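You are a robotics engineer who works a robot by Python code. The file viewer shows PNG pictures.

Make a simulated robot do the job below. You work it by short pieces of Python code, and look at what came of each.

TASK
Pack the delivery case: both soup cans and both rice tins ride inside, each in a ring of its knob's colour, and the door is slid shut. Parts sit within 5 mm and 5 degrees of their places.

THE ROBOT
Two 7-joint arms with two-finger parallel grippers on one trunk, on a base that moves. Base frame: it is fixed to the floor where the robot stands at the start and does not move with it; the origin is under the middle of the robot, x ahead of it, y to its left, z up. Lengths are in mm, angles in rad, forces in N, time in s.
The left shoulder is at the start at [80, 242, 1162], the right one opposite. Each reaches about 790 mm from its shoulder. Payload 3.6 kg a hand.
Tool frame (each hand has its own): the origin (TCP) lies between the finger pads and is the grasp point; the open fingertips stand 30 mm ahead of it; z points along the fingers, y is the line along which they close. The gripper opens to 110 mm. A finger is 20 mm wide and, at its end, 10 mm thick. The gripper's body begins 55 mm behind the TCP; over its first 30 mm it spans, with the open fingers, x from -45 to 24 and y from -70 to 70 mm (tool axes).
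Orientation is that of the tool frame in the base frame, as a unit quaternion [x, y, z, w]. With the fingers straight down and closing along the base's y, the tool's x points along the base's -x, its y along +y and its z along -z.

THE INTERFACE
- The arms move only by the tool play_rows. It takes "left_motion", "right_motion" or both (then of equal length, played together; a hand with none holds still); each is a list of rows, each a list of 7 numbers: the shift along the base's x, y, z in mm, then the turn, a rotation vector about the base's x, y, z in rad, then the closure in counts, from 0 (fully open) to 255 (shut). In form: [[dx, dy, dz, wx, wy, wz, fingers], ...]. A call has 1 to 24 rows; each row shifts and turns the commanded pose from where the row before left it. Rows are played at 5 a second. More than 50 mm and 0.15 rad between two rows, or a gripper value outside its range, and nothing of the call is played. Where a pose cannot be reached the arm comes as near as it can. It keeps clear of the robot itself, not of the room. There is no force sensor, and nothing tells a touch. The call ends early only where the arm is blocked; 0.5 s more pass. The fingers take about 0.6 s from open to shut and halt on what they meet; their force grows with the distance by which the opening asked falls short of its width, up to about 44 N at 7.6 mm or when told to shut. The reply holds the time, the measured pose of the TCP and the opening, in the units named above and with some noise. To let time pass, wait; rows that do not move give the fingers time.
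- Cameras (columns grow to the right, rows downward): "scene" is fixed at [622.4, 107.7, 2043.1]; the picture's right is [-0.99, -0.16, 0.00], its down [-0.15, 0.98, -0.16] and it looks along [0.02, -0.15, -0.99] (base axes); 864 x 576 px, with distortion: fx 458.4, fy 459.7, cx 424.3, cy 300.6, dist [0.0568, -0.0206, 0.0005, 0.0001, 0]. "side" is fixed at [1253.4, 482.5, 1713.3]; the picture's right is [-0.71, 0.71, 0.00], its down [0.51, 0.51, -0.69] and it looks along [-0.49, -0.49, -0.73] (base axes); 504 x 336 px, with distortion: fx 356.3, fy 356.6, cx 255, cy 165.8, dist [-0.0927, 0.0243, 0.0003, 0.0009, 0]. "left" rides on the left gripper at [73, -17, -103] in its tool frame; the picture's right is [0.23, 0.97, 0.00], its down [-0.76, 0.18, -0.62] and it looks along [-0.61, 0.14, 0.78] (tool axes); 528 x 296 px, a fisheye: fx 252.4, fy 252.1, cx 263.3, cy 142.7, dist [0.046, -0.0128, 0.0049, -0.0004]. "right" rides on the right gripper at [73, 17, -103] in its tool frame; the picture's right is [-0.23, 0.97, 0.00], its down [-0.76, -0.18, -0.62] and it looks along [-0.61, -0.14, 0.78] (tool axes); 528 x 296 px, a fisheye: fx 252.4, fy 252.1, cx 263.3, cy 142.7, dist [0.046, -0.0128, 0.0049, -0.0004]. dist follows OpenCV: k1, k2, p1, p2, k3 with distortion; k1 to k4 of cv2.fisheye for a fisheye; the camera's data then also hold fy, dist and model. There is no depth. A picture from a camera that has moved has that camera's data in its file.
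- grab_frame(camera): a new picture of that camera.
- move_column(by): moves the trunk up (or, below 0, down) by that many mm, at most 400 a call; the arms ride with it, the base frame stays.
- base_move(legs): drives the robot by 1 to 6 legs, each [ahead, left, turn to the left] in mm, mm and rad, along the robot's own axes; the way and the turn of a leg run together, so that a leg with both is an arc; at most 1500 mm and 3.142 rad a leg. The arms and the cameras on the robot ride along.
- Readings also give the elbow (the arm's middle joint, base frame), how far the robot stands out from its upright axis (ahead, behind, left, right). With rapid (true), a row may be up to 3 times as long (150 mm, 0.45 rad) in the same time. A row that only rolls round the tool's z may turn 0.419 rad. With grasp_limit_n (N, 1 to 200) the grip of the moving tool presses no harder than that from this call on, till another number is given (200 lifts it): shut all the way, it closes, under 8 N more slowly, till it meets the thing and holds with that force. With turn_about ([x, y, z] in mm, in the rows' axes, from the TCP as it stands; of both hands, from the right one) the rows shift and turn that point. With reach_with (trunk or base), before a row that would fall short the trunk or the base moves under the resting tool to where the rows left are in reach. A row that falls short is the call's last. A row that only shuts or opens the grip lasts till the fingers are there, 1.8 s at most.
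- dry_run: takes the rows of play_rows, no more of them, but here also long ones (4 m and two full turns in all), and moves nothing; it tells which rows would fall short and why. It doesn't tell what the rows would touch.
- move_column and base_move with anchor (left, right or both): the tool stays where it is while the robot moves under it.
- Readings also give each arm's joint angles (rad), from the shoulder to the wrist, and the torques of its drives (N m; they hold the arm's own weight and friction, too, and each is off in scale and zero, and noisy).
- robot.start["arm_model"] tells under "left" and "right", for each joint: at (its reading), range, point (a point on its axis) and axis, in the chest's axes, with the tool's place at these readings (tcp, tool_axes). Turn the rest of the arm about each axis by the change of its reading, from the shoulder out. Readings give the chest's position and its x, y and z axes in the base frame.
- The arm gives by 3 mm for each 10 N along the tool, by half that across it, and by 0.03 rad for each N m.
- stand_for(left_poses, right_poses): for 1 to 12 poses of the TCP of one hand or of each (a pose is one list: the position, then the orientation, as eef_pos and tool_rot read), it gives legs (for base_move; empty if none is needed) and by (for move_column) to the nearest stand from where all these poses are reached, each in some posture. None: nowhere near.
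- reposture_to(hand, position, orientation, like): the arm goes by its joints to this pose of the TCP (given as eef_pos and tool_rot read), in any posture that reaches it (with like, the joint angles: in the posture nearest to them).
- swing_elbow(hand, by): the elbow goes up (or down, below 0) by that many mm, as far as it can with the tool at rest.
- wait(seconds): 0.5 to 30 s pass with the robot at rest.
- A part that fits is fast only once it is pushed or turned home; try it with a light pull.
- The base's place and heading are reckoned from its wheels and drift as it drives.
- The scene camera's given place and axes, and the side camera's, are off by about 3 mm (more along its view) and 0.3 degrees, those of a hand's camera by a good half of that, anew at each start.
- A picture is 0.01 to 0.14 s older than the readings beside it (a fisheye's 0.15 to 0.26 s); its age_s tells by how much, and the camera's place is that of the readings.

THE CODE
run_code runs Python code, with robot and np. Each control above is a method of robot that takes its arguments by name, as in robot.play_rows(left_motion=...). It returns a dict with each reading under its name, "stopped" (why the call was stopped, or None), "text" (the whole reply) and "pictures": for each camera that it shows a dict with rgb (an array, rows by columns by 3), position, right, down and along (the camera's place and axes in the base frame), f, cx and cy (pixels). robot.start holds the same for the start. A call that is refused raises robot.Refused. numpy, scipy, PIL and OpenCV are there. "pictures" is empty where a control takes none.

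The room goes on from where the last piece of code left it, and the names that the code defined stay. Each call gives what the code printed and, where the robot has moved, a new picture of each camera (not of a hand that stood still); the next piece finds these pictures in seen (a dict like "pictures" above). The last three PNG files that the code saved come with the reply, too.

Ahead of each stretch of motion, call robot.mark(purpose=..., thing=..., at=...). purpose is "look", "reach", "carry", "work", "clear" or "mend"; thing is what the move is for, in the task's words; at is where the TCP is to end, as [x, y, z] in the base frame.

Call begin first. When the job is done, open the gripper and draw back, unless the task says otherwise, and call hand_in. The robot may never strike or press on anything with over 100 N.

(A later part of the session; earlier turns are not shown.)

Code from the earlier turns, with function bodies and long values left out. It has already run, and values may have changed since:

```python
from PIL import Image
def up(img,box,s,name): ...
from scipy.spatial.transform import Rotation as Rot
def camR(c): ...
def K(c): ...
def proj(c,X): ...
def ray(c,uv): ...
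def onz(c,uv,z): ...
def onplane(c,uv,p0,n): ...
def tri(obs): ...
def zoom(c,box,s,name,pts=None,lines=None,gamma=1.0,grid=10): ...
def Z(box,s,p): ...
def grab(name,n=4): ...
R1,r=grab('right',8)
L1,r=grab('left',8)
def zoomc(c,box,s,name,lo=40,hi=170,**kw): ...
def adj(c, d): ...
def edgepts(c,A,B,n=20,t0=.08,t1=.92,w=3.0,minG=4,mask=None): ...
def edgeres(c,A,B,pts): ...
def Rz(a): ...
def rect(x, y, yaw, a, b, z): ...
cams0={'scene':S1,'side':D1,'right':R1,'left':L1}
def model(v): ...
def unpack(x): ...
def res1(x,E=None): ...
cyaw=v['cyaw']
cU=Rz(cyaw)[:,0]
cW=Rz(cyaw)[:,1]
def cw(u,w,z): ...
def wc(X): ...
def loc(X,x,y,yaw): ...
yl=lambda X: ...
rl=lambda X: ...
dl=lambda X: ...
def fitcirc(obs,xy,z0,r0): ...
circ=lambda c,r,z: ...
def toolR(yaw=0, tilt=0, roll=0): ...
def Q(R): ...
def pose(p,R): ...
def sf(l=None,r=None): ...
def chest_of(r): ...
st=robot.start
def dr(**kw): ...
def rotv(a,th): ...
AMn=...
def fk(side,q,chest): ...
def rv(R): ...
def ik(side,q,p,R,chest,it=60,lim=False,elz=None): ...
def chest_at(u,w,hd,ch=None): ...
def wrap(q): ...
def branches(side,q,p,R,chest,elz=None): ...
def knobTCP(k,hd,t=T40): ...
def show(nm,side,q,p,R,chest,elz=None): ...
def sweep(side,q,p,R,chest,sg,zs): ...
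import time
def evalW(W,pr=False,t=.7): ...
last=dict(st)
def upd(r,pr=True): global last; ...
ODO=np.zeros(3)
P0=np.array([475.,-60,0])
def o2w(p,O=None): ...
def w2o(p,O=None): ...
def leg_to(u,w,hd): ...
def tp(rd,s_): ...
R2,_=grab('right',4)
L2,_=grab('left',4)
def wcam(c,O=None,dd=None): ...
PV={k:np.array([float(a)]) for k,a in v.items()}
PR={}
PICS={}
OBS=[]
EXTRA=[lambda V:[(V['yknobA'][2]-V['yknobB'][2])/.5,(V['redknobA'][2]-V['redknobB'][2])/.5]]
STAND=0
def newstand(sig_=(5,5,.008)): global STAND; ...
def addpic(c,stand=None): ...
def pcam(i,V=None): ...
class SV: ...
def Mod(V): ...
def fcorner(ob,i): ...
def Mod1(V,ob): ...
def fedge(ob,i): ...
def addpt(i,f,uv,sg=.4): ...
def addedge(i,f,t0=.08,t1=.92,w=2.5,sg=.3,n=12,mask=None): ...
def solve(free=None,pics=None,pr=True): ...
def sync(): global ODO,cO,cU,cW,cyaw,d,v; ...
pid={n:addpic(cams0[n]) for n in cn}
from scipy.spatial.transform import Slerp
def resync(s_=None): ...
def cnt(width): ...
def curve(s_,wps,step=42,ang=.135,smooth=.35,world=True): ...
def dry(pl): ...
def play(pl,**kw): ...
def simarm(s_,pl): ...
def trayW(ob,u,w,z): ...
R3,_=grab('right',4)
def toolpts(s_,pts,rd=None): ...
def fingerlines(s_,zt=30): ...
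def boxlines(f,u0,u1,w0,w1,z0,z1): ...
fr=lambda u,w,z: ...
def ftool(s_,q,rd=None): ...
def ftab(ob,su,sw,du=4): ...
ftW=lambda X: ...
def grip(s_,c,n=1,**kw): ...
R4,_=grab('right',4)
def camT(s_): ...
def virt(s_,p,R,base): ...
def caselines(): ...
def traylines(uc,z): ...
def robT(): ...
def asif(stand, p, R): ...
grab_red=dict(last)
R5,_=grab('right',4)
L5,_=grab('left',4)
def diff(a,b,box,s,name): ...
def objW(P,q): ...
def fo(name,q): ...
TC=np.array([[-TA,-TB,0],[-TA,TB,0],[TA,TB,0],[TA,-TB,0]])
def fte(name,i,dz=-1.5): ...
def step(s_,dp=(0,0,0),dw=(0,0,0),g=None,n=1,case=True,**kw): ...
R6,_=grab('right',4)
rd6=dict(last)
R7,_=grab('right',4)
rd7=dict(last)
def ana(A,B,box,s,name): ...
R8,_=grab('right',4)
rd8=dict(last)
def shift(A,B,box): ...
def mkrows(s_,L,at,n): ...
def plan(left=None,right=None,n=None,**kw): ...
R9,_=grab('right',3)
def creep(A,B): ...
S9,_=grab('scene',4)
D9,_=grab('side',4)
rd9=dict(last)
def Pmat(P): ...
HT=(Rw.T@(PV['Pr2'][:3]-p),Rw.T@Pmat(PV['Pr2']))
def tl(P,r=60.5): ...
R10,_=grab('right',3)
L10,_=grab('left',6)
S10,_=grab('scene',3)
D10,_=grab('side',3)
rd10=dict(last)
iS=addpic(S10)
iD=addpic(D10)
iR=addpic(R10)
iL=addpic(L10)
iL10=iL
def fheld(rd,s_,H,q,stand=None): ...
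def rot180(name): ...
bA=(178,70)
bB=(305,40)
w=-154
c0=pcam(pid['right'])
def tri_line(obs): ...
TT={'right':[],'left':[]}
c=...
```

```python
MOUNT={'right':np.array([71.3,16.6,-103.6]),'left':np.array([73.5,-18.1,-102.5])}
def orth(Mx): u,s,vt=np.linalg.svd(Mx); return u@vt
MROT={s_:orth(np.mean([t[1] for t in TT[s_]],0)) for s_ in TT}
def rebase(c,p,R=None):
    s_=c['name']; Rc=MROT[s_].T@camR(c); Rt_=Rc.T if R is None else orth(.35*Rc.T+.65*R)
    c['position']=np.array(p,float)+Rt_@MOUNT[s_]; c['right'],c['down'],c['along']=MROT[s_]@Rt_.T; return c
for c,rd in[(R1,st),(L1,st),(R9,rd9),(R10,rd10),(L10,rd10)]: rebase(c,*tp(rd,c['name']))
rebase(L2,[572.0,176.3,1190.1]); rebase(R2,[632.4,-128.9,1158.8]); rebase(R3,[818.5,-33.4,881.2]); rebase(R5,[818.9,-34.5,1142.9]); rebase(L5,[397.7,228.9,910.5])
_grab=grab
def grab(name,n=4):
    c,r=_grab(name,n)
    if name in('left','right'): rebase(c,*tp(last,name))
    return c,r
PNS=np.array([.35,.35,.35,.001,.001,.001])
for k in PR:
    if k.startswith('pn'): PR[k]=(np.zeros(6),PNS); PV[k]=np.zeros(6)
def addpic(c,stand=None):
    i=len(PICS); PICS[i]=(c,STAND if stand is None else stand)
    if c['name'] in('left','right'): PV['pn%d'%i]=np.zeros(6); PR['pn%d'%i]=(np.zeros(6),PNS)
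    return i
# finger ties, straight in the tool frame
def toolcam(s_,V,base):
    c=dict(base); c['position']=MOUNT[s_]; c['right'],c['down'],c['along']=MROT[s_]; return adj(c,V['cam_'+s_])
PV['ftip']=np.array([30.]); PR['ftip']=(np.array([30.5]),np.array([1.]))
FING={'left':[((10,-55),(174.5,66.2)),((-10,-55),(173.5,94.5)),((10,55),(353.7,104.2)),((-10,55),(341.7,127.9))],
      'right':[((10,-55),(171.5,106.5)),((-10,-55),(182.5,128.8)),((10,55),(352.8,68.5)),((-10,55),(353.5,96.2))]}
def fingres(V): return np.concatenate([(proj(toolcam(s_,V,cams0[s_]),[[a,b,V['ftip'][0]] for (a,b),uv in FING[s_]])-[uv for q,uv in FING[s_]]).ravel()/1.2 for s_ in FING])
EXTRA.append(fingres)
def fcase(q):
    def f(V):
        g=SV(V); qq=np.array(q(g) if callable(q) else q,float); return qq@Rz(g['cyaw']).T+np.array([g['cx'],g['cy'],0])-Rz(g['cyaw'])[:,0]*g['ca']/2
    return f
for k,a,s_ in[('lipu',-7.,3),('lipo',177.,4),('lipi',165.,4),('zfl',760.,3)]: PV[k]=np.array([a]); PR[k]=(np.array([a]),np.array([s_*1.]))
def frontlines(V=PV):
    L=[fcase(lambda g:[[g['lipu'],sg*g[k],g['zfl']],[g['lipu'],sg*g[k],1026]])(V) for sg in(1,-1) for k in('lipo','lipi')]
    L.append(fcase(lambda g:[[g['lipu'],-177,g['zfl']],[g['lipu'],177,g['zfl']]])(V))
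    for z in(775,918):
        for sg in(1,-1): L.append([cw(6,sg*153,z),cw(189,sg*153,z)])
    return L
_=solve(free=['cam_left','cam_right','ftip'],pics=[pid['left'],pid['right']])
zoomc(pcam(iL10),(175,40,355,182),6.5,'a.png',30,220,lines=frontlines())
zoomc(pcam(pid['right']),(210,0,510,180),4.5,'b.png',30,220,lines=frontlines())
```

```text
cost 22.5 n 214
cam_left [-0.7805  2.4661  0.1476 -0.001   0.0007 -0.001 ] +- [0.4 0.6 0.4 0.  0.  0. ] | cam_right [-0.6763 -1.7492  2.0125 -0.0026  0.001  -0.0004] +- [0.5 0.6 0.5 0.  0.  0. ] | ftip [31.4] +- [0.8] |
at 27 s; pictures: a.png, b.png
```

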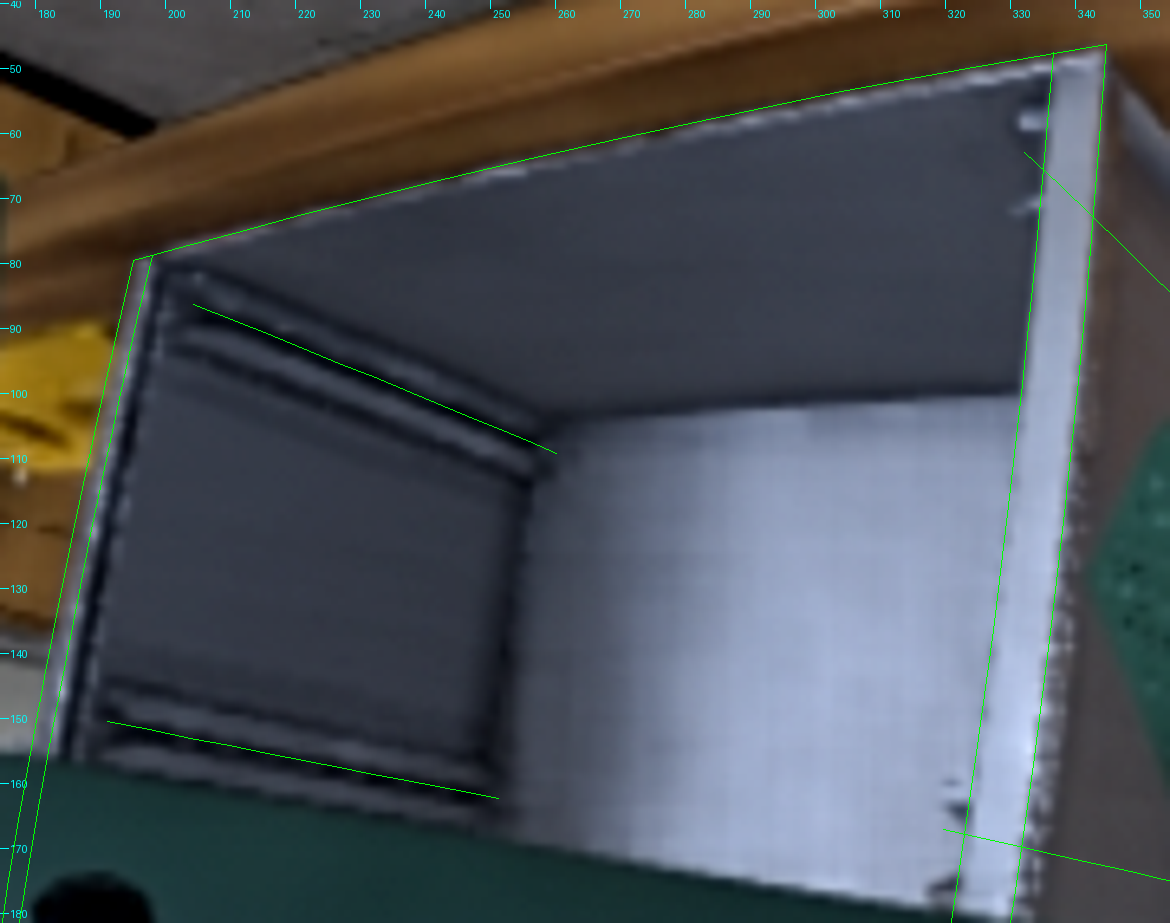

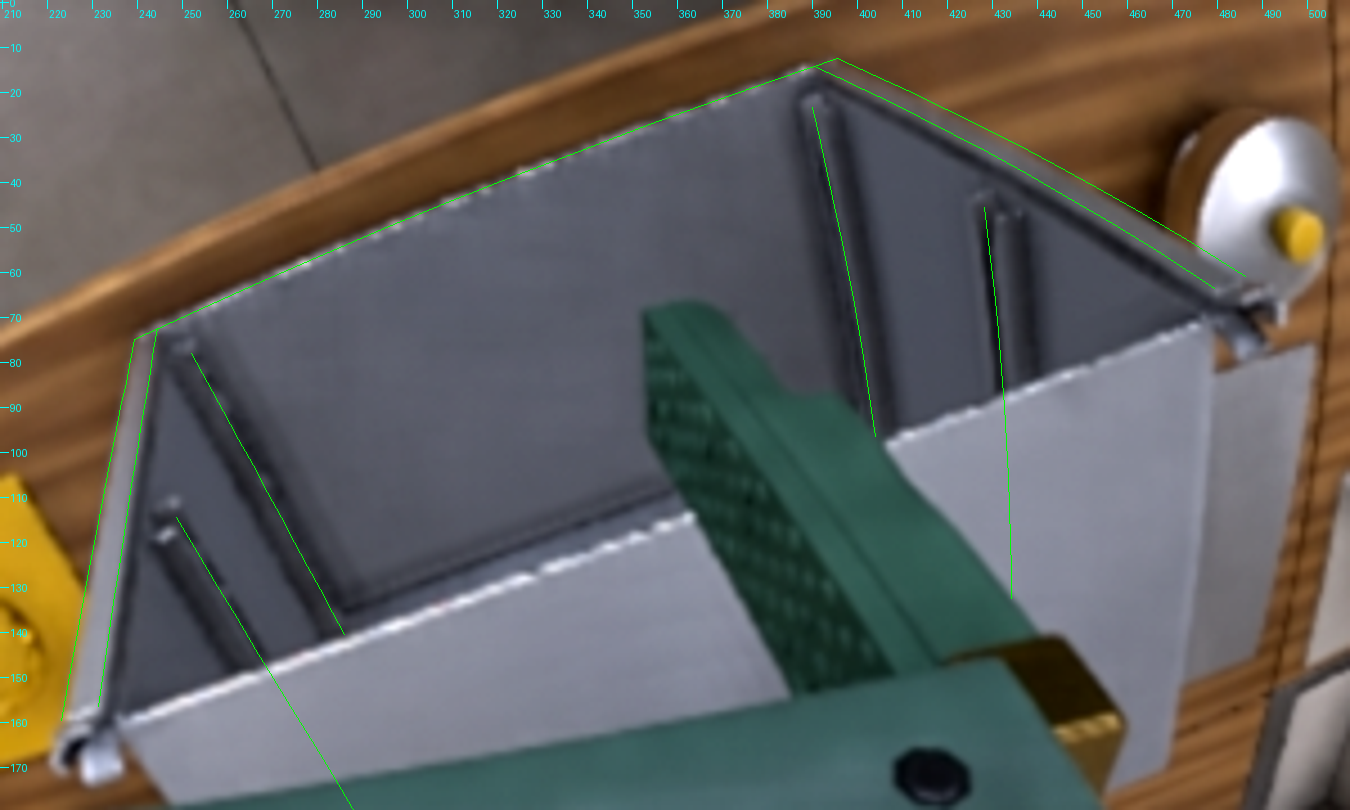

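```python
def addline(i,f,uvs,sg=.4):
    A,B=f(PV); ts=np.linspace(-.2,1.2,561); Pj=proj(pcam(i),A+np.outer(ts,B-A))
    pts=[(ts[np.argmin(np.linalg.norm(Pj-uv,axis=1))],np.array(uv,float)) for uv in uvs]
    OBS.append(('e',i,f,pts,sg*np.sqrt(max(len(pts)/2,1))))
for k,a,s_ in[('zlo',775.,6),('zup',918.,6),('wsl',153.,2)]: PV[k]=np.array([a]); PR[k]=(np.array([a]),np.array([s_*1.]))
flip=lambda sg,k:fcase(lambda g:[[g['lipu'],sg*(g[k] if k else (g['lipo']+g['lipi'])/2),760],[g['lipu'],sg*(g[k] if k else (g['lipo']+g['lipi'])/2),1026]])
fslot=lambda sg,k:fcase(lambda g:[[6,sg*g['wsl'],g[k]],[189,sg*g['wsl'],g[k]]])
ffloor=fcase(lambda g:[[g['lipu'],-177,g['zfl']],[g['lipu'],177,g['zfl']]])
i=iL10
addline(i,flip(1,'lipo'),[Z(bB,8,p) for p in[(317,100),(280,520),(215,1050)]])
addline(i,flip(1,'lipi'),[Z(bB,8,p) for p in[(258,100),(215,520),(150,1050)]])
addline(i,flip(-1,None),[Z(bA,11,p) for p in[(210,115),(180,300),(125,570),(70,840)]])
addline(i,ffloor,[Z(bA,11,(350,72)),Z(bA,11,(600,10)),Z(bB,8,(60,115)),Z(bB,8,(240,83))],.5)
addline(i,fslot(-1,'zup'),[Z(bA,11,p) for p in[(210,912),(500,963),(780,1012)]])
addline(i,fslot(-1,'zlo'),[Z(bA,11,p) for p in[(350,210),(600,312),(850,412)]])
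i=pid['right']; b1=(215,60); b2=(375,5)
addline(i,flip(-1,'lipo'),[Z(b1,9,p) for p in[(218,180),(155,520),(93,850)]])
addline(i,flip(-1,'lipi'),[Z(b1,9,p) for p in[(266,180),(215,520),(165,850)]])
addline(i,flip(1,'lipi'),[Z(b2,9,p) for p in[(300,168),(700,392),(900,525)]],.7)
addline(i,flip(1,'lipo'),[Z(b2,9,p) for p in[(300,125),(700,345),(900,460)]],.7)
addline(i,ffloor,[Z(b1,9,(382,68)),Z(b1,9,(520,8)),Z(b2,9,(122,93))],.5)
addline(i,fslot(-1,'zup'),[Z(b1,9,p) for p in[(335,510),(400,620),(480,765)]],.6)
addline(i,fslot(1,'zup'),[Z(b2,9,p) for p in[(490,450),(503,600),(515,720)]],.6)
addline(i,fslot(1,'zlo'),[Z(b2,9,p) for p in[(158,290),(215,620)]],.8)
addline(i,fslot(-1,'zlo'),[Z(b1,9,p) for p in[(375,215),(530,470)]],.8)
# tie the held tray at both stands to one in-hand pose
PV['H1']=np.r_[HT[0],0,0,0]; H1R=HT[1].copy()
def fheld(rd,s_,key,R0_,q,stand):
    p,R=tp(rd,s_); k='odo%d'%stand; q=np.array(q,float)
    def f(V):
        X=p+(q@(R0_@Rot.from_rotvec(V[key][3:]).as_matrix()).T+V[key][:3])@R.T; O=V[k]
        return (X-P0)@Rz(O[2]).T+P0+[O[0],O[1],0]
    return f
ids={id(c):i for i,(c,s_) in PICS.items()}
held=[(S9,rd9,1,[(0,.66,.95),(1,.1,.9),(2,.62,.95),(2,.05,.38),(3,.05,.45)]),(D9,rd9,1,[(0,.05,.3),(0,.64,.95),(1,.1,.9),(3,.1,.9),(2,.62,.95),(2,.05,.38)]),(R9,rd9,1,[(0,.6,.72),(2,.62,.85),(2,.3,.4)]),
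      (S10,rd10,2,[(0,.7,.95),(1,.1,.9),(2,.62,.95),(2,.05,.38),(3,.05,.7)]),(D10,rd10,2,[(0,.05,.3),(0,.64,.95),(1,.1,.9),(3,.1,.9),(2,.62,.95),(2,.05,.38)])]
OBS[:]=[o for o in OBS if o[1] not in[ids[id(h[0])] for h in held]]
for c,rd,sd_,es in held:
    for e,a,b in es: addedge(ids[id(c)],fheld(rd,'right','H1',H1R,TC[[e,(e+1)%4]]+[0,0,-1.5],sd_),a,b,w=2,sg=.4)
del PV['Pr2']
t0=time.time(); _=solve(); print(time.time()-t0)
zoomc(pcam(iL10),(175,40,355,182),6.5,'a.png',30,220,lines=frontlines())
```

```text
cost 137.6 n 1503
zt [760.8] +- [0.7] | cx [569.8] +- [0.6] | cy [-39.1] +- [0.5] | cyaw [0.2192] +- [0.002] | ca [190.1] +- [0.4] | cb [330.1] +- [0.5] | cz [1026.7] +- [0.6] | rx [902.9] +- [0.8] | ry [-16.1] +- [0.9] | ryaw [0.2225] +- [0.002] | ta [180.9] +- [0.5] | tb [320.8] +- [0.6] | yx [678.6] +- [1.] | yy [-459.5] +- [0.9] | yyaw [0.1592] +- [0.003] | dx [777.] +- [1.] | dy [323.7] +- [0.9] | dyaw [0.1541] +- [0.003] | da [271.3] +- [0.6] | db [343.5] +- [0.6] | cam_scene [ 1.0636 -0.8826  5.0804 -0.0003  0.003   0.0005] +- [1.6 1.5 1.3 0.  0.  0. ] | cam_side [-1.1633 -0.4819  2.2614 -0.0035  0.0033  0.0014] +- [2.  1.5 1.5 0.  0.  0. ] | cam_right [ 0.537  -0.9913  1.7724 -0.0024  0.0014 -0.0003] +- [0.4 0.5 0.6 0.  0.  0. ] | cam_left [-0.0024  3.3347  0.7033 -0.0013 -0.0003 -0.0002] +- [0.5 0.6 0.7 0.  0.  0. ] | redknobA [ 962.2 -521.7  877. ] +- [1.6 1.8 1.7] | redknobB [ 873.  -337.4  877. ] +- [1.3 1.4 1.7] | yknobA [1028.5 -339.8  835. ] +- [1.3 1.6 1.3] | yknobB [510.5 352.6 835. ] +- [1.  1.  1.3] | odo1 [-0.8753 -1.5446 -0.0027] +- [0.7 0.7 0. ] | tabh [24.4] +- [0.8] | tabl [24.9] +- [0.3] | Pr1 [904.3044 -17.8055 761.9554   0.       0.       0.223 ] +- [0.805 0.933 0.294 0.    0.    0.003] | odo2 [-0.8637 -1.622  -0.0091] +- [0.7 0.8 0. ] | ftip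 [30.] +- [0.8] | lipu [-6.6] +- [0.8] | lipo [175.3] +- [0.7] | lipi [163.7] +- [0.7] | zfl [761.9] +- [1.2] | zlo [777.1] +- [1.4] | zup [919.7] +- [1.3] | wsl [150.4] +- [0.8] | H1 [ 4.  87.  32.9 -0.  -0.  -0. ] +- [0.6 0.4 0.7 0.  0.  0. ] | 
81.06086683273315
at 27 s; pictures: a.png
```

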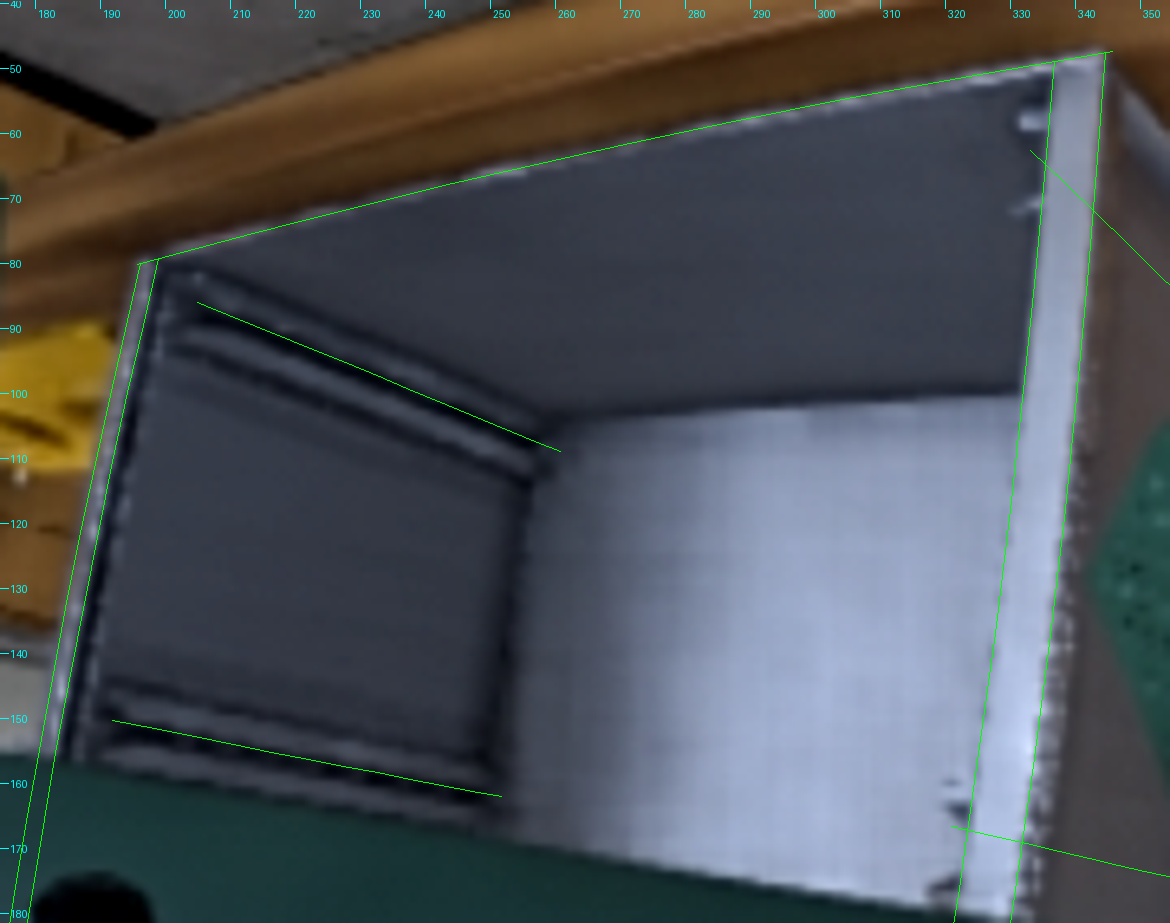

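```python
TA,TB=90.3,160.3; TC=np.array([[-TA,-TB,0],[-TA,TB,0],[TA,TB,0],[TA,-TB,0]])
def Hof(key,R0_): return PV[key][:3].copy(),R0_@Rot.from_rotvec(PV[key][3:]).as_matrix()
def tcp_for(H,X,Rtray):
    R=Rtray@H[1].T; return X-R@H[0],R
H=Hof('H1',H1R)
pI,RI=tcp_for(H,cw(-117,0,779),Rz(cyaw)); print(wc(pI),rv(RI@toolR(cyaw-np.pi/2).T))
a=wc(pI)
pl=plan(right=[(cw(a[0],-28,1143),RI),(cw(a[0],-28,865),RI),(pI,RI)],step=30,smooth=.6)
print(dry(pl)); simarm('right',pl)
```

```text
[-204.23   -3.9   811.18] [ 0.   -0.01 -0.  ]
26 rows (thinned): every row is in reach
2 [ 2.16  0.45 -1.71  1.41 -1.9   2.07 -1.03] 0 tcp [  68. -138. 1133.] elb [ -71. -389. 1281.]
5 [ 2.16  0.44 -1.6   1.68 -1.87  2.06 -0.75] 0 tcp [ -13. -105. 1136.] elb [ -72. -386. 1283.]
8 [ 2.15  0.35 -1.48  1.86 -1.83  2.06 -0.48] 0 tcp [ -94.  -73. 1139.] elb [ -69. -358. 1287.]
11 [ 2.14  0.19 -1.36  1.96 -1.79  2.05 -0.22] 0 tcp [-175.  -40. 1142.] elb [ -71. -308. 1291.]
14 [ 2.03  0.11 -1.41  2.06 -1.87  1.96 -0.03] 0 tcp [-204.  -28. 1087.] elb [ -63. -280. 1258.]
17 [ 1.87  0.09 -1.58  2.13 -2.04  1.83  0.09] 0 tcp [-204.  -28. 1000.] elb [ -52. -273. 1205.]
20 [ 1.72  0.08 -1.77  2.11 -2.22  1.7   0.16] 0 tcp [-204.  -28.  912.] elb [ -50. -268. 1151.]
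23 [ 1.57  0.02 -1.91  1.97 -2.35  1.59  0.18] 0 tcp [-204.  -13.  832.] elb [ -61. -252. 1100.]
25 [ 1.52 -0.01 -1.94  1.9  -2.37  1.56  0.17] 0 tcp [-204.   -4.  811.] elb [ -66. -244. 1086.]
at 27 s; pictures: scene, side
```

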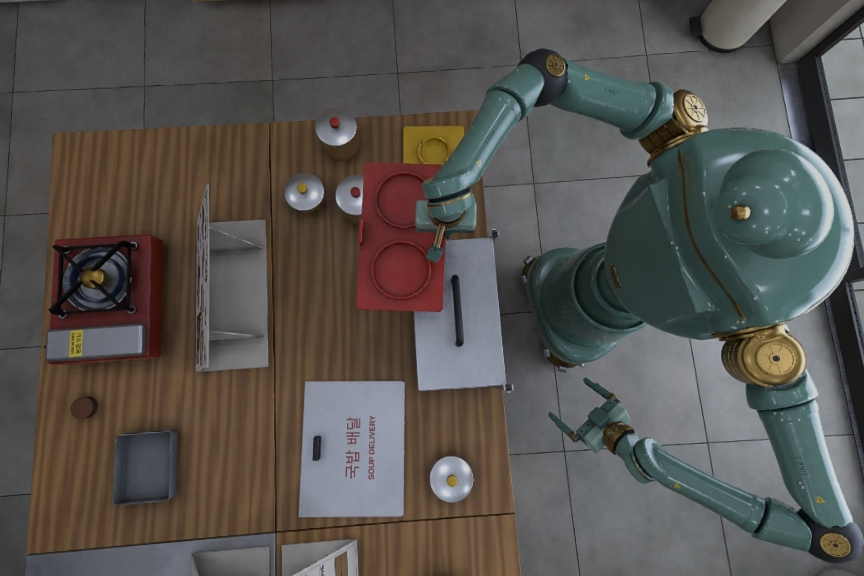

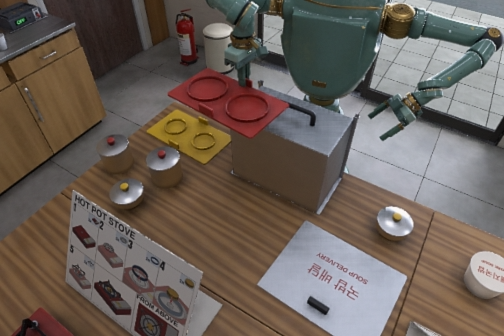

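```python
def dbox(P_,lo,hi): return np.linalg.norm(np.maximum(np.maximum(np.array(lo)-P_,P_-np.array(hi)),0),axis=1)
BOX=[([0,-166,755],[191,166,1028]),([-12,-183,755],[10,-160,1044]),([-12,160,755],[10,183,1044]),([88,-77,1020],[106,77,1078])]
def clear(pts):
    S_,E_,W_=[wc(o2w(pts[i])) for i in(1,3,5)]
    out=[]
    for A,B,r_ in((S_,E_,45),(E_,E_,50),(E_,W_,38),(W_,W_,50)):
        P_=np.linspace(A,B,25); out.append(min(dbox(P_,*b).min() for b in BOX)-r_)
    return np.round(out)
def simq(s_,poses,q=None,ch=None,every=3,pr=True):
    q=np.array(last[s_+'_joint angles']) if q is None else q.copy(); ch=chest_of(last) if ch is None else ch; worst=999; mm=9
    rng=AMn[s_]['rng']
    for i,x in enumerate(poses):
        q,e,pts=ik(s_,q,x[0],x[1],ch,lim=True); cl=clear(pts); worst=min(worst,cl.min()); mm=min(mm,np.minimum(q-rng[:,0],rng[:,1]-q).min())
        if pr and (i%every==every-1 or i==len(poses)-1): print(i,q,round(e),'tcp',wc(o2w(x[0])).round(),'elb',wc(o2w(pts[3])).round(),'clear',cl)
    return q,worst,mm
def simarm(s_,pl,**kw): 
    q,wst,mm=simq(s_,pl[s_][1],**kw); print('worst clearance',wst,'joint margin',round(mm,2)); return q
def swing(s_,q,by,ch=None):
    ch=chest_of(last) if ch is None else ch; t,R,pts,_=fk(s_,q,ch)
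    for z in np.linspace(pts[3,2],pts[3,2]+by,8)[1:]: q,e,p2=ik(s_,q,t,R,ch,lim=True,elz=z,it=100)
    return q
def lin(p0,R0_,p1,R1_,n=8):
    sl=Slerp([0,1],Rot.from_matrix([R0_,R1_])); return [(w2o(p0+(p1-p0)*t),Rz(-ODO[2])@sl(t).as_matrix()) for t in np.linspace(0,1,n+1)[1:]]
q_end,_,_=simq('right',pl['right'][1],pr=False)
pI2=pI+112*cU
for by in(0,50,90):
    q=swing('right',q_end,by); print('swing',by,q); simq('right',lin(pI,RI,pI2,RI,4),q=q,every=2)
q=swing('right',np.array(last['right_joint angles']),60); print('early',q); q2,_,_=simq('right',pl['right'][1],q=q,every=9); simq('right',lin(pI,RI,pI2,RI,4),q=q2,every=2)
```

```text
swing 0 [ 1.52 -0.01 -1.94  1.9  -2.37  1.56  0.17]
1 [ 1.55  0.05 -1.92  1.79 -2.29  1.51  0.01] 0 tcp [-148.   -4.  811.] elb [ -59. -263. 1095.] clear [ 61.  56.  38. 100.]
3 [ 1.57  0.09 -1.91  1.64 -2.21  1.47 -0.17] 0 tcp [-92.  -4. 811.] elb [ -55. -274. 1101.] clear [70. 65. 23. 44.]
swing 50 [ 1.7  -0.1  -2.08  1.9  -2.17  1.31  0.33]
1 [ 1.72 -0.03 -2.09  1.79 -2.08  1.27  0.14] 0 tcp [-148.   -4.  811.] elb [ -58. -240. 1142.] clear [ 78.  73.  54. 100.]
3 [ 1.72  0.02 -2.09  1.64 -1.98  1.24 -0.06] 0 tcp [-92.  -4. 811.] elb [ -54. -253. 1144.] clear [84. 79. 34. 44.]
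swing 90 [ 1.84 -0.19 -2.2   1.9  -2.    1.09  0.44]
1 [ 1.85 -0.11 -2.21  1.79 -1.9   1.06  0.22] 0 tcp [-148.   -4.  811.] elb [ -66. -217. 1179.] clear [104.  99.  74. 100.]
3 [ 1.84 -0.06 -2.22  1.64 -1.8   1.06 -0.01] 0 tcp [-92.  -4. 811.] elb [ -60. -233. 1176.] clear [104.  99.  49.  44.]
early [ 2.41  0.3  -2.27  1.21 -1.33  1.73 -1.18]
8 [ 2.62  0.27 -2.    1.86 -1.21  1.52 -0.5 ] 0 tcp [ -94.  -73. 1139.] elb [-143. -352. 1392.] clear [324. 358. 271. 259.]
17 [ 2.49 -0.05 -2.01  2.13 -1.29  1.    0.16] 0 tcp [-204.  -28. 1000.] elb [-135. -247. 1367.] clear [290. 301. 224. 212.]
25 [ 2.09 -0.4  -2.38  1.9  -1.66  0.68  0.57] 0 tcp [-204.   -4.  811.] elb [-120. -144. 1240.] clear [180. 175. 147. 156.]
1 [ 2.06 -0.3  -2.42  1.79 -1.54  0.71  0.29] 0 tcp [-148.   -4.  811.] elb [-100. -169. 1234.] clear [164. 159. 103. 100.]
3 [ 2.01 -0.22 -2.43  1.64 -1.45  0.77  0.01] 0 tcp [-92.  -4. 811.] elb [ -84. -192. 1221.] clear [147. 142.  54.  44.]
at 27 s; pictures: none, as the robot has not moved
```

```python
pl=plan(right=[(cw(a[0],-28,1143),RI),(cw(a[0],-28,865),RI),(pI,RI)],step=33,smooth=.6); print(len(pl['right'][0]))
robot.mark(purpose='carry',thing='red tray',at=[float(x) for x in w2o(pI2)])
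r=play(pl); print(last['right_joint torques'])
R11,_=grab('right',3); L11,_=grab('left',6); S11,_=grab('scene',3); rd11=dict(last); creep(R10,R11)
def heldP(H,s_='right',rd=None):
    p,R=tp(last if rd is None else rd,s_); Rw=Rz(ODO[2])@R; X=o2w(p)+Rw@H[0]; Rm=Rw@H[1]
    yaw=np.arctan2(Rm[1,0],Rm[0,0]); t=rv(Rz(-yaw)@Rm); return np.r_[X,t[0],t[1],yaw+t[2]]
def showP(P): print('case',wc(P[:3]).round(1),'roll,pitch,yaw mrad',np.round(1000*np.r_[P[3:5],P[5]-cyaw]))
Pn=heldP(H); showP(Pn)
zoom(wcam(L11),(130,0,370,130),5.5,'a.png',lines=frontlines()+tl(Pn),gamma=.8)
zoom(wcam(L11),(130,0,370,130),5.5,'b.png',gamma=.8)
```

```text
24
t 32.0 stopped None
  left pos [247.2, 120.0, 912.1] case [-184.4  225.7  912.1] w 109.9 q [1.496, 1.646, -1.826, 2.33, 1.916, -0.574, -0.59] elb [-512.  447. 1151.]
  right pos [278.4, -108.7, 811.6] case [-205.8   -4.1  811.6] w 7.6 q [1.517, -0.014, -1.936, 1.899, -2.377, 1.564, 0.173] elb [ -68. -242. 1083.]
  err right [-1.4 -0.6  0.4] [ 1.  2. -1.] mrad
["right joints allow a turn about the tool's z of: [3.142, -3.491]"]
[18.35, -1.77, 6.68, 0.93, -0.23, 0.12, -0.02]
ring far [-0.07 -0.24  0.94] ring2 [-1.27 -0.51  0.92] tab [-1.33 -0.4   0.95]
case [-118.6   -0.3  779.3] roll,pitch,yaw mrad [ 2.  1. -1.]
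at 32 s; pictures: scene, right, side, a.png, b.png
```

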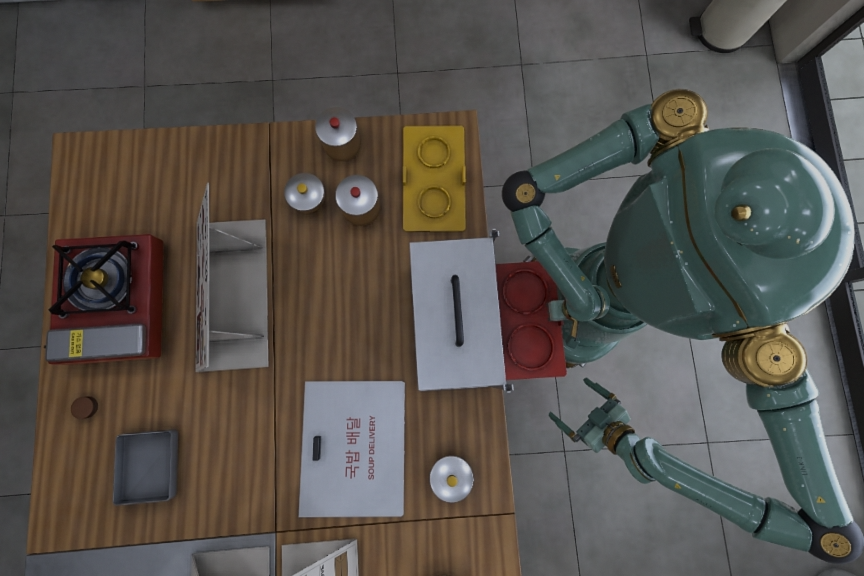

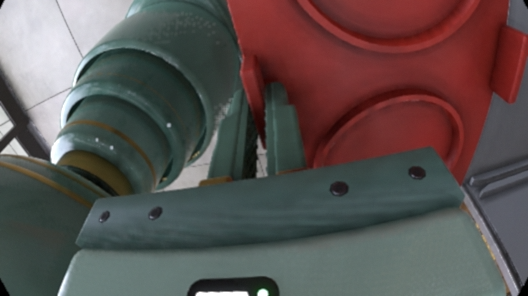

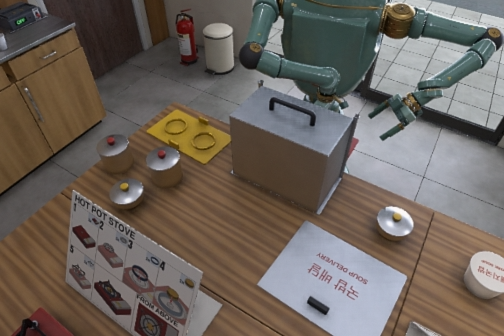

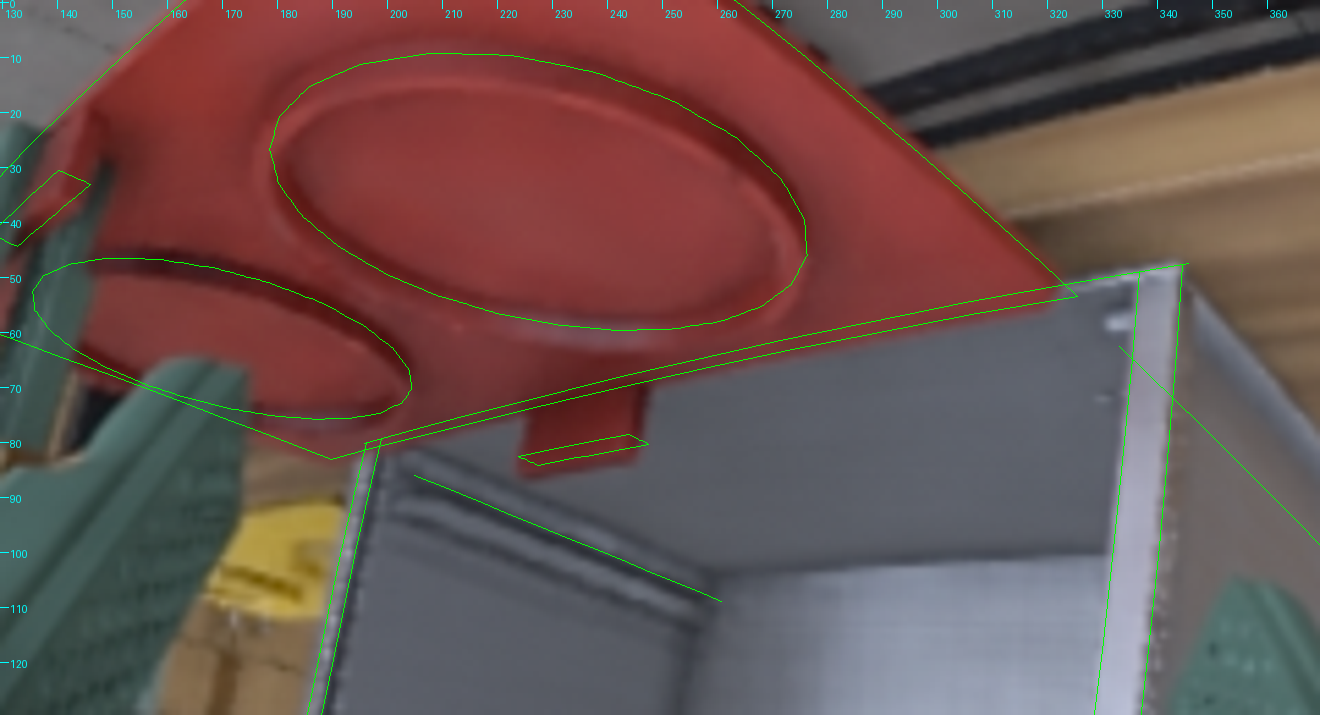

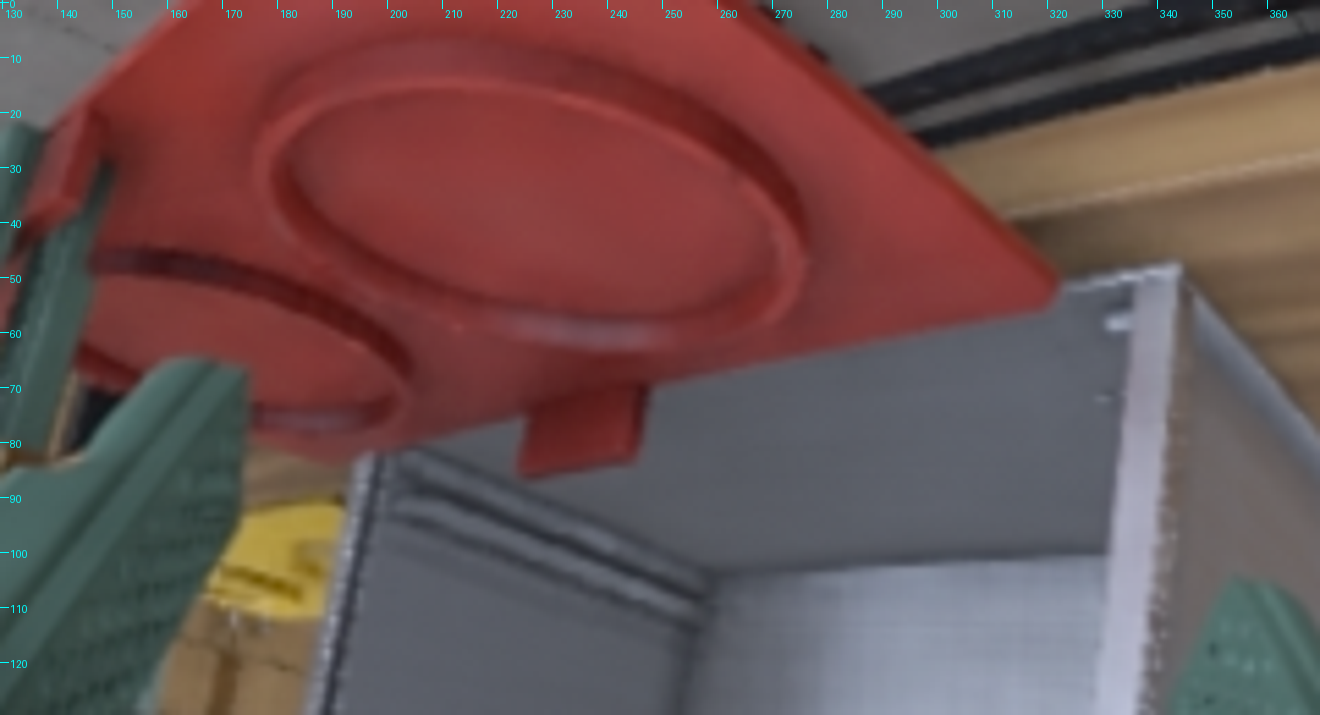

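```python
iS=addpic(S11); iR=addpic(R11); iL=addpic(L11)
PV['Pr3']=Pn.copy(); PV['th']=np.array([4.]); PR['th']=(np.array([4.]),np.array([.5]))
def fte2(name,e,bot): return lambda V:objW(V[name],TC[[e,(e+1)%4]]-[0,0,bot*V['th'][0]])
b=(130,0)
addline(iL,fte2('Pr3',2,0),[Z(b,5.5,p) for p in[(1020,313),(850,347),(680,381),(490,423),(400,446)]])
addline(iL,fte2('Pr3',1,1),[Z(b,5.5,p) for p in[(762,7),(860,97),(950,172),(1040,255)]])
addline(iL,fte2('Pr3',1,0),[Z(b,5.5,p) for p in[(850,105),(950,190),(1020,258)]],.7)
addline(iL,fte2('Pr3',0,1),[Z(b,5.5,p) for p in[(185,7),(95,98)]],.7)
addline(iL,fte2('Pr3',3,0),[Z(b,5.5,p) for p in[(262,437),(315,456),(100,375)]],.7)
for e,a_,b_ in[(1,.05,.85),(0,.7,.95),(3,.2,.5)]: print(addedge(iS,fte('Pr3',e),a_,b_,w=2.5),end=' ')
for e,a_,b_ in[(0,.6,.72),(2,.62,.85),(2,.3,.4)]: print(addedge(iR,fte2('Pr3',e,0),a_,b_,w=3,sg=.6),end=' ')
addline(iL,flip(1,'lipo'),[Z(b,5.5,p) for p in[(1177,285),(1160,500),(1140,700)]]); addline(iL,flip(1,'lipi'),[Z(b,5.5,p) for p in[(1136,290),(1117,500),(1097,700)]])
addline(iL,fslot(-1,'zlo'),[Z(b,5.5,p) for p in[(440,487),(560,535),(690,586)]])
_=solve(free=['Pr3','th','pn%d'%iR,'pn%d'%iL],pics=[iS,iR,iL]); showP(PV['Pr3'])
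def tl(P,r=60.5,h=8):
    L=[objW(P,np.vstack([TC,TC[:1]]))]+[objW(P,[[r*np.cos(a),w+r*np.sin(a),h] for a in np.linspace(0,2*np.pi,37)]) for w in(77,-77)]
    for su in(1,-1): L+=[objW(P,[[su*TA,-25,22],[su*TA,25,22],[su*(TA-8),25,22],[su*(TA-8),-25,22],[su*TA,-25,22]])]
    return L
zoom(pcam(iL),(130,0,370,130),5.5,'a.png',lines=frontlines()+tl(PV['Pr3']),gamma=.8)
zoom(pcam(iS),(485,250,585,395),7,'b.png',lines=tl(PV['Pr3']),gamma=.7)
zoom(pcam(iR),(200,0,528,240),3.6,'c.png',lines=tl(PV['Pr3'])+frontlines(),gamma=.7,grid=20)
```

```text
12 12 12 6 12 3 cost 22.2 n 114
Pr3 [361.8217 -85.4313 781.1912   0.0032   0.0167   0.2167] +- [0.768 0.411 0.866 0.004 0.009 0.006] | th [3.9] +- [0.4] | 
case [-118.1   -0.   781.2] roll,pitch,yaw mrad [ 3. 17. -3.]
at 32 s; pictures: a.png, b.png, c.png
```

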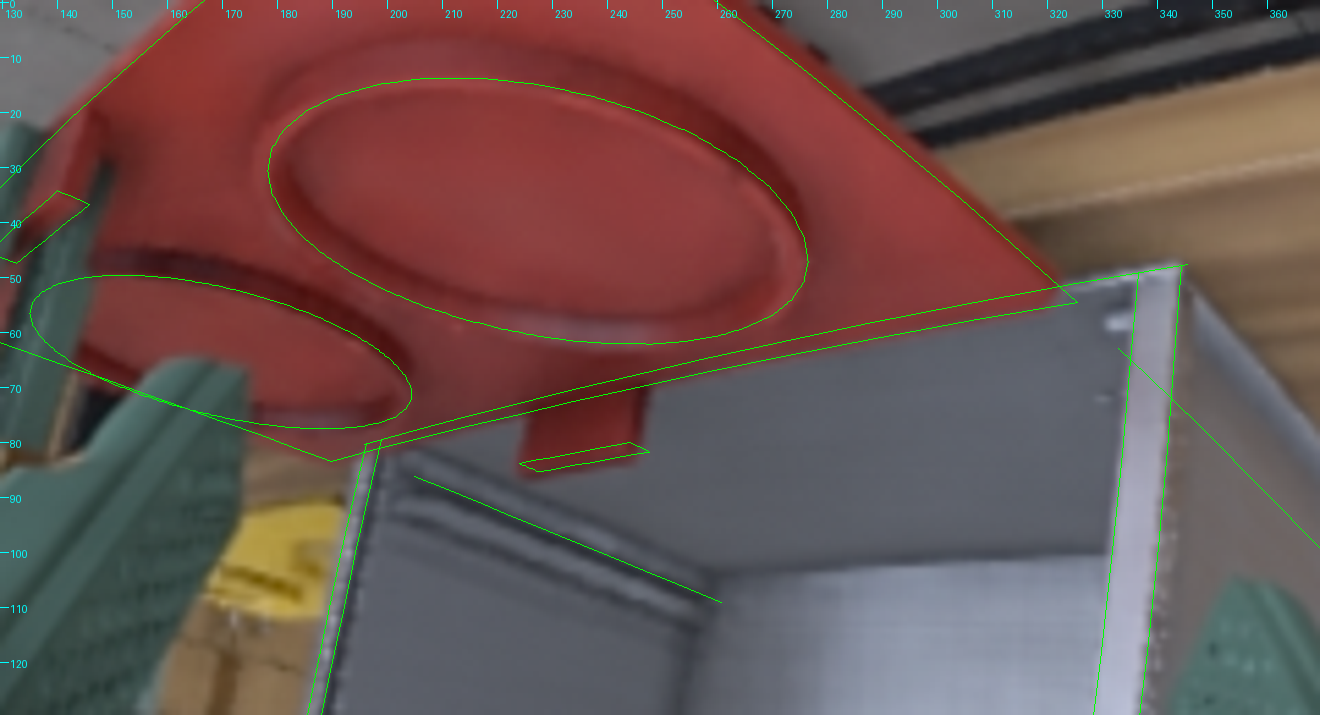

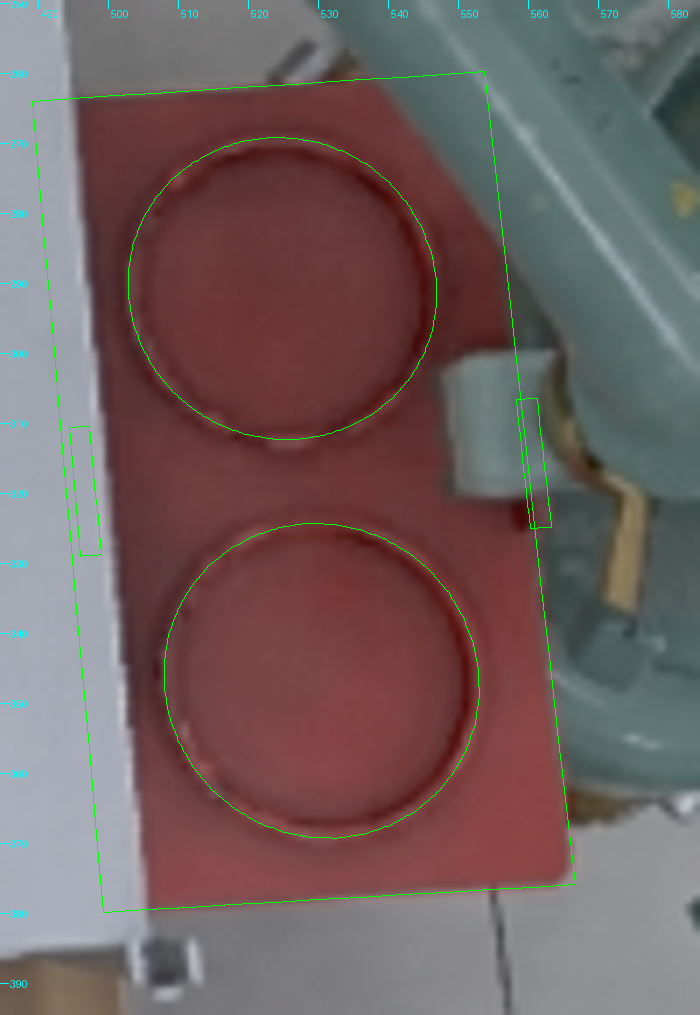

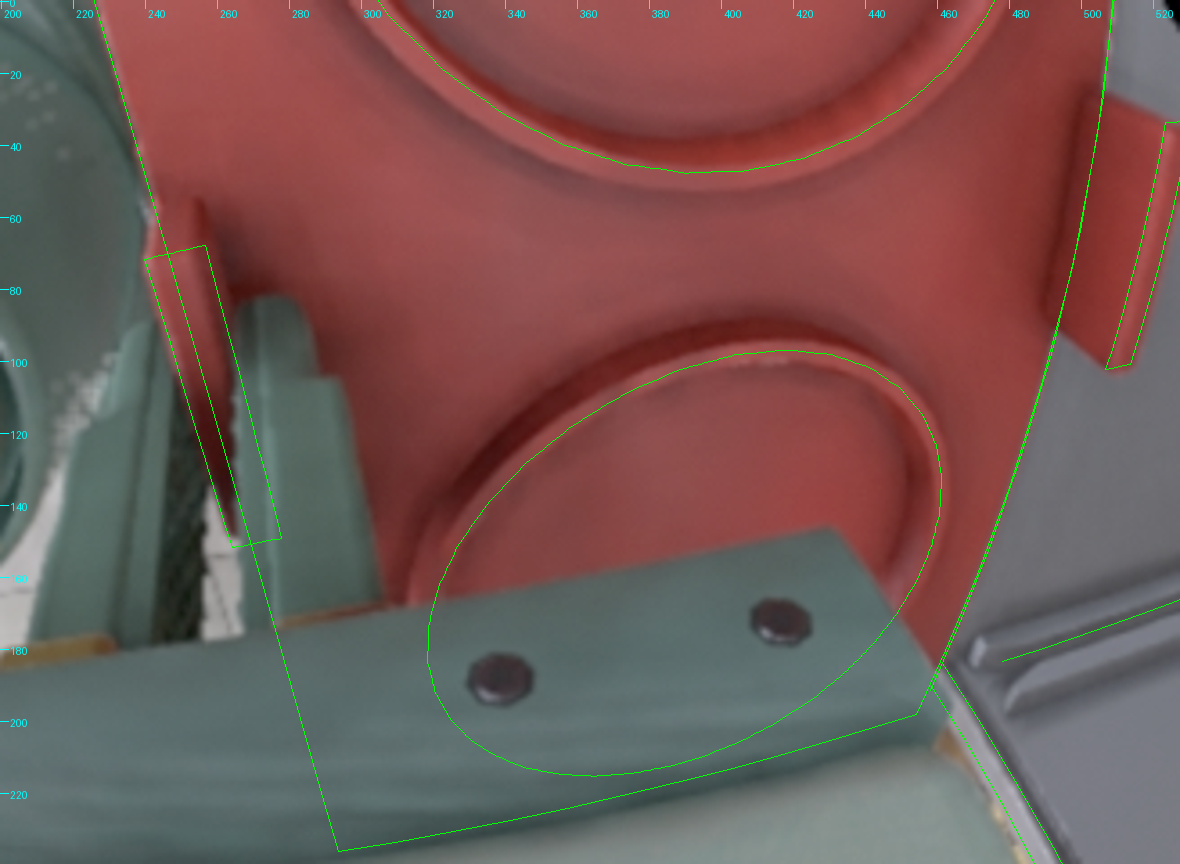

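```python
tq0=np.array(last['right_joint torques'])
step('right',(48,0,-1),(0,-.005,.002),n=5)
L12,_=grab('left',4); R12,_=grab('right',3); creep(R11,R12)
zoom(wcam(L12),(150,20,370,120),6,'a.png',gamma=.8)
zoom(wcam(R12),(420,120,528,240),7,'b.png',gamma=.8)
```

```text
t 33.4 stopped None
  left pos [247.1, 119.9, 912.1] case [-184.5  225.6  912.1] w 109.9 q [1.496, 1.646, -1.826, 2.33, 1.916, -0.574, -0.59] elb [-512.  447. 1151.]
  right pos [325.5, -97.4, 811.6] case [-157.3   -3.8  811.6] w 7.6 q [1.543, 0.045, -1.92, 1.806, -2.309, 1.515, 0.031] elb [ -61. -261. 1094.]
  err right [-1.1 -0.1  1.4] [ 2.  5. -3.] mrad
["right joints allow a turn about the tool's z of: [3.316, -3.316]"]
  tq [20.64, -1.0, 7.0, 0.52, -0.51, 0.11, -0.04]
ring far [-0.86  0.16  0.78] ring2 [-0.86 -0.38  0.79] tab [ 0.08 -0.99  0.99]
at 33 s; pictures: scene, right, side, a.png, b.png
```

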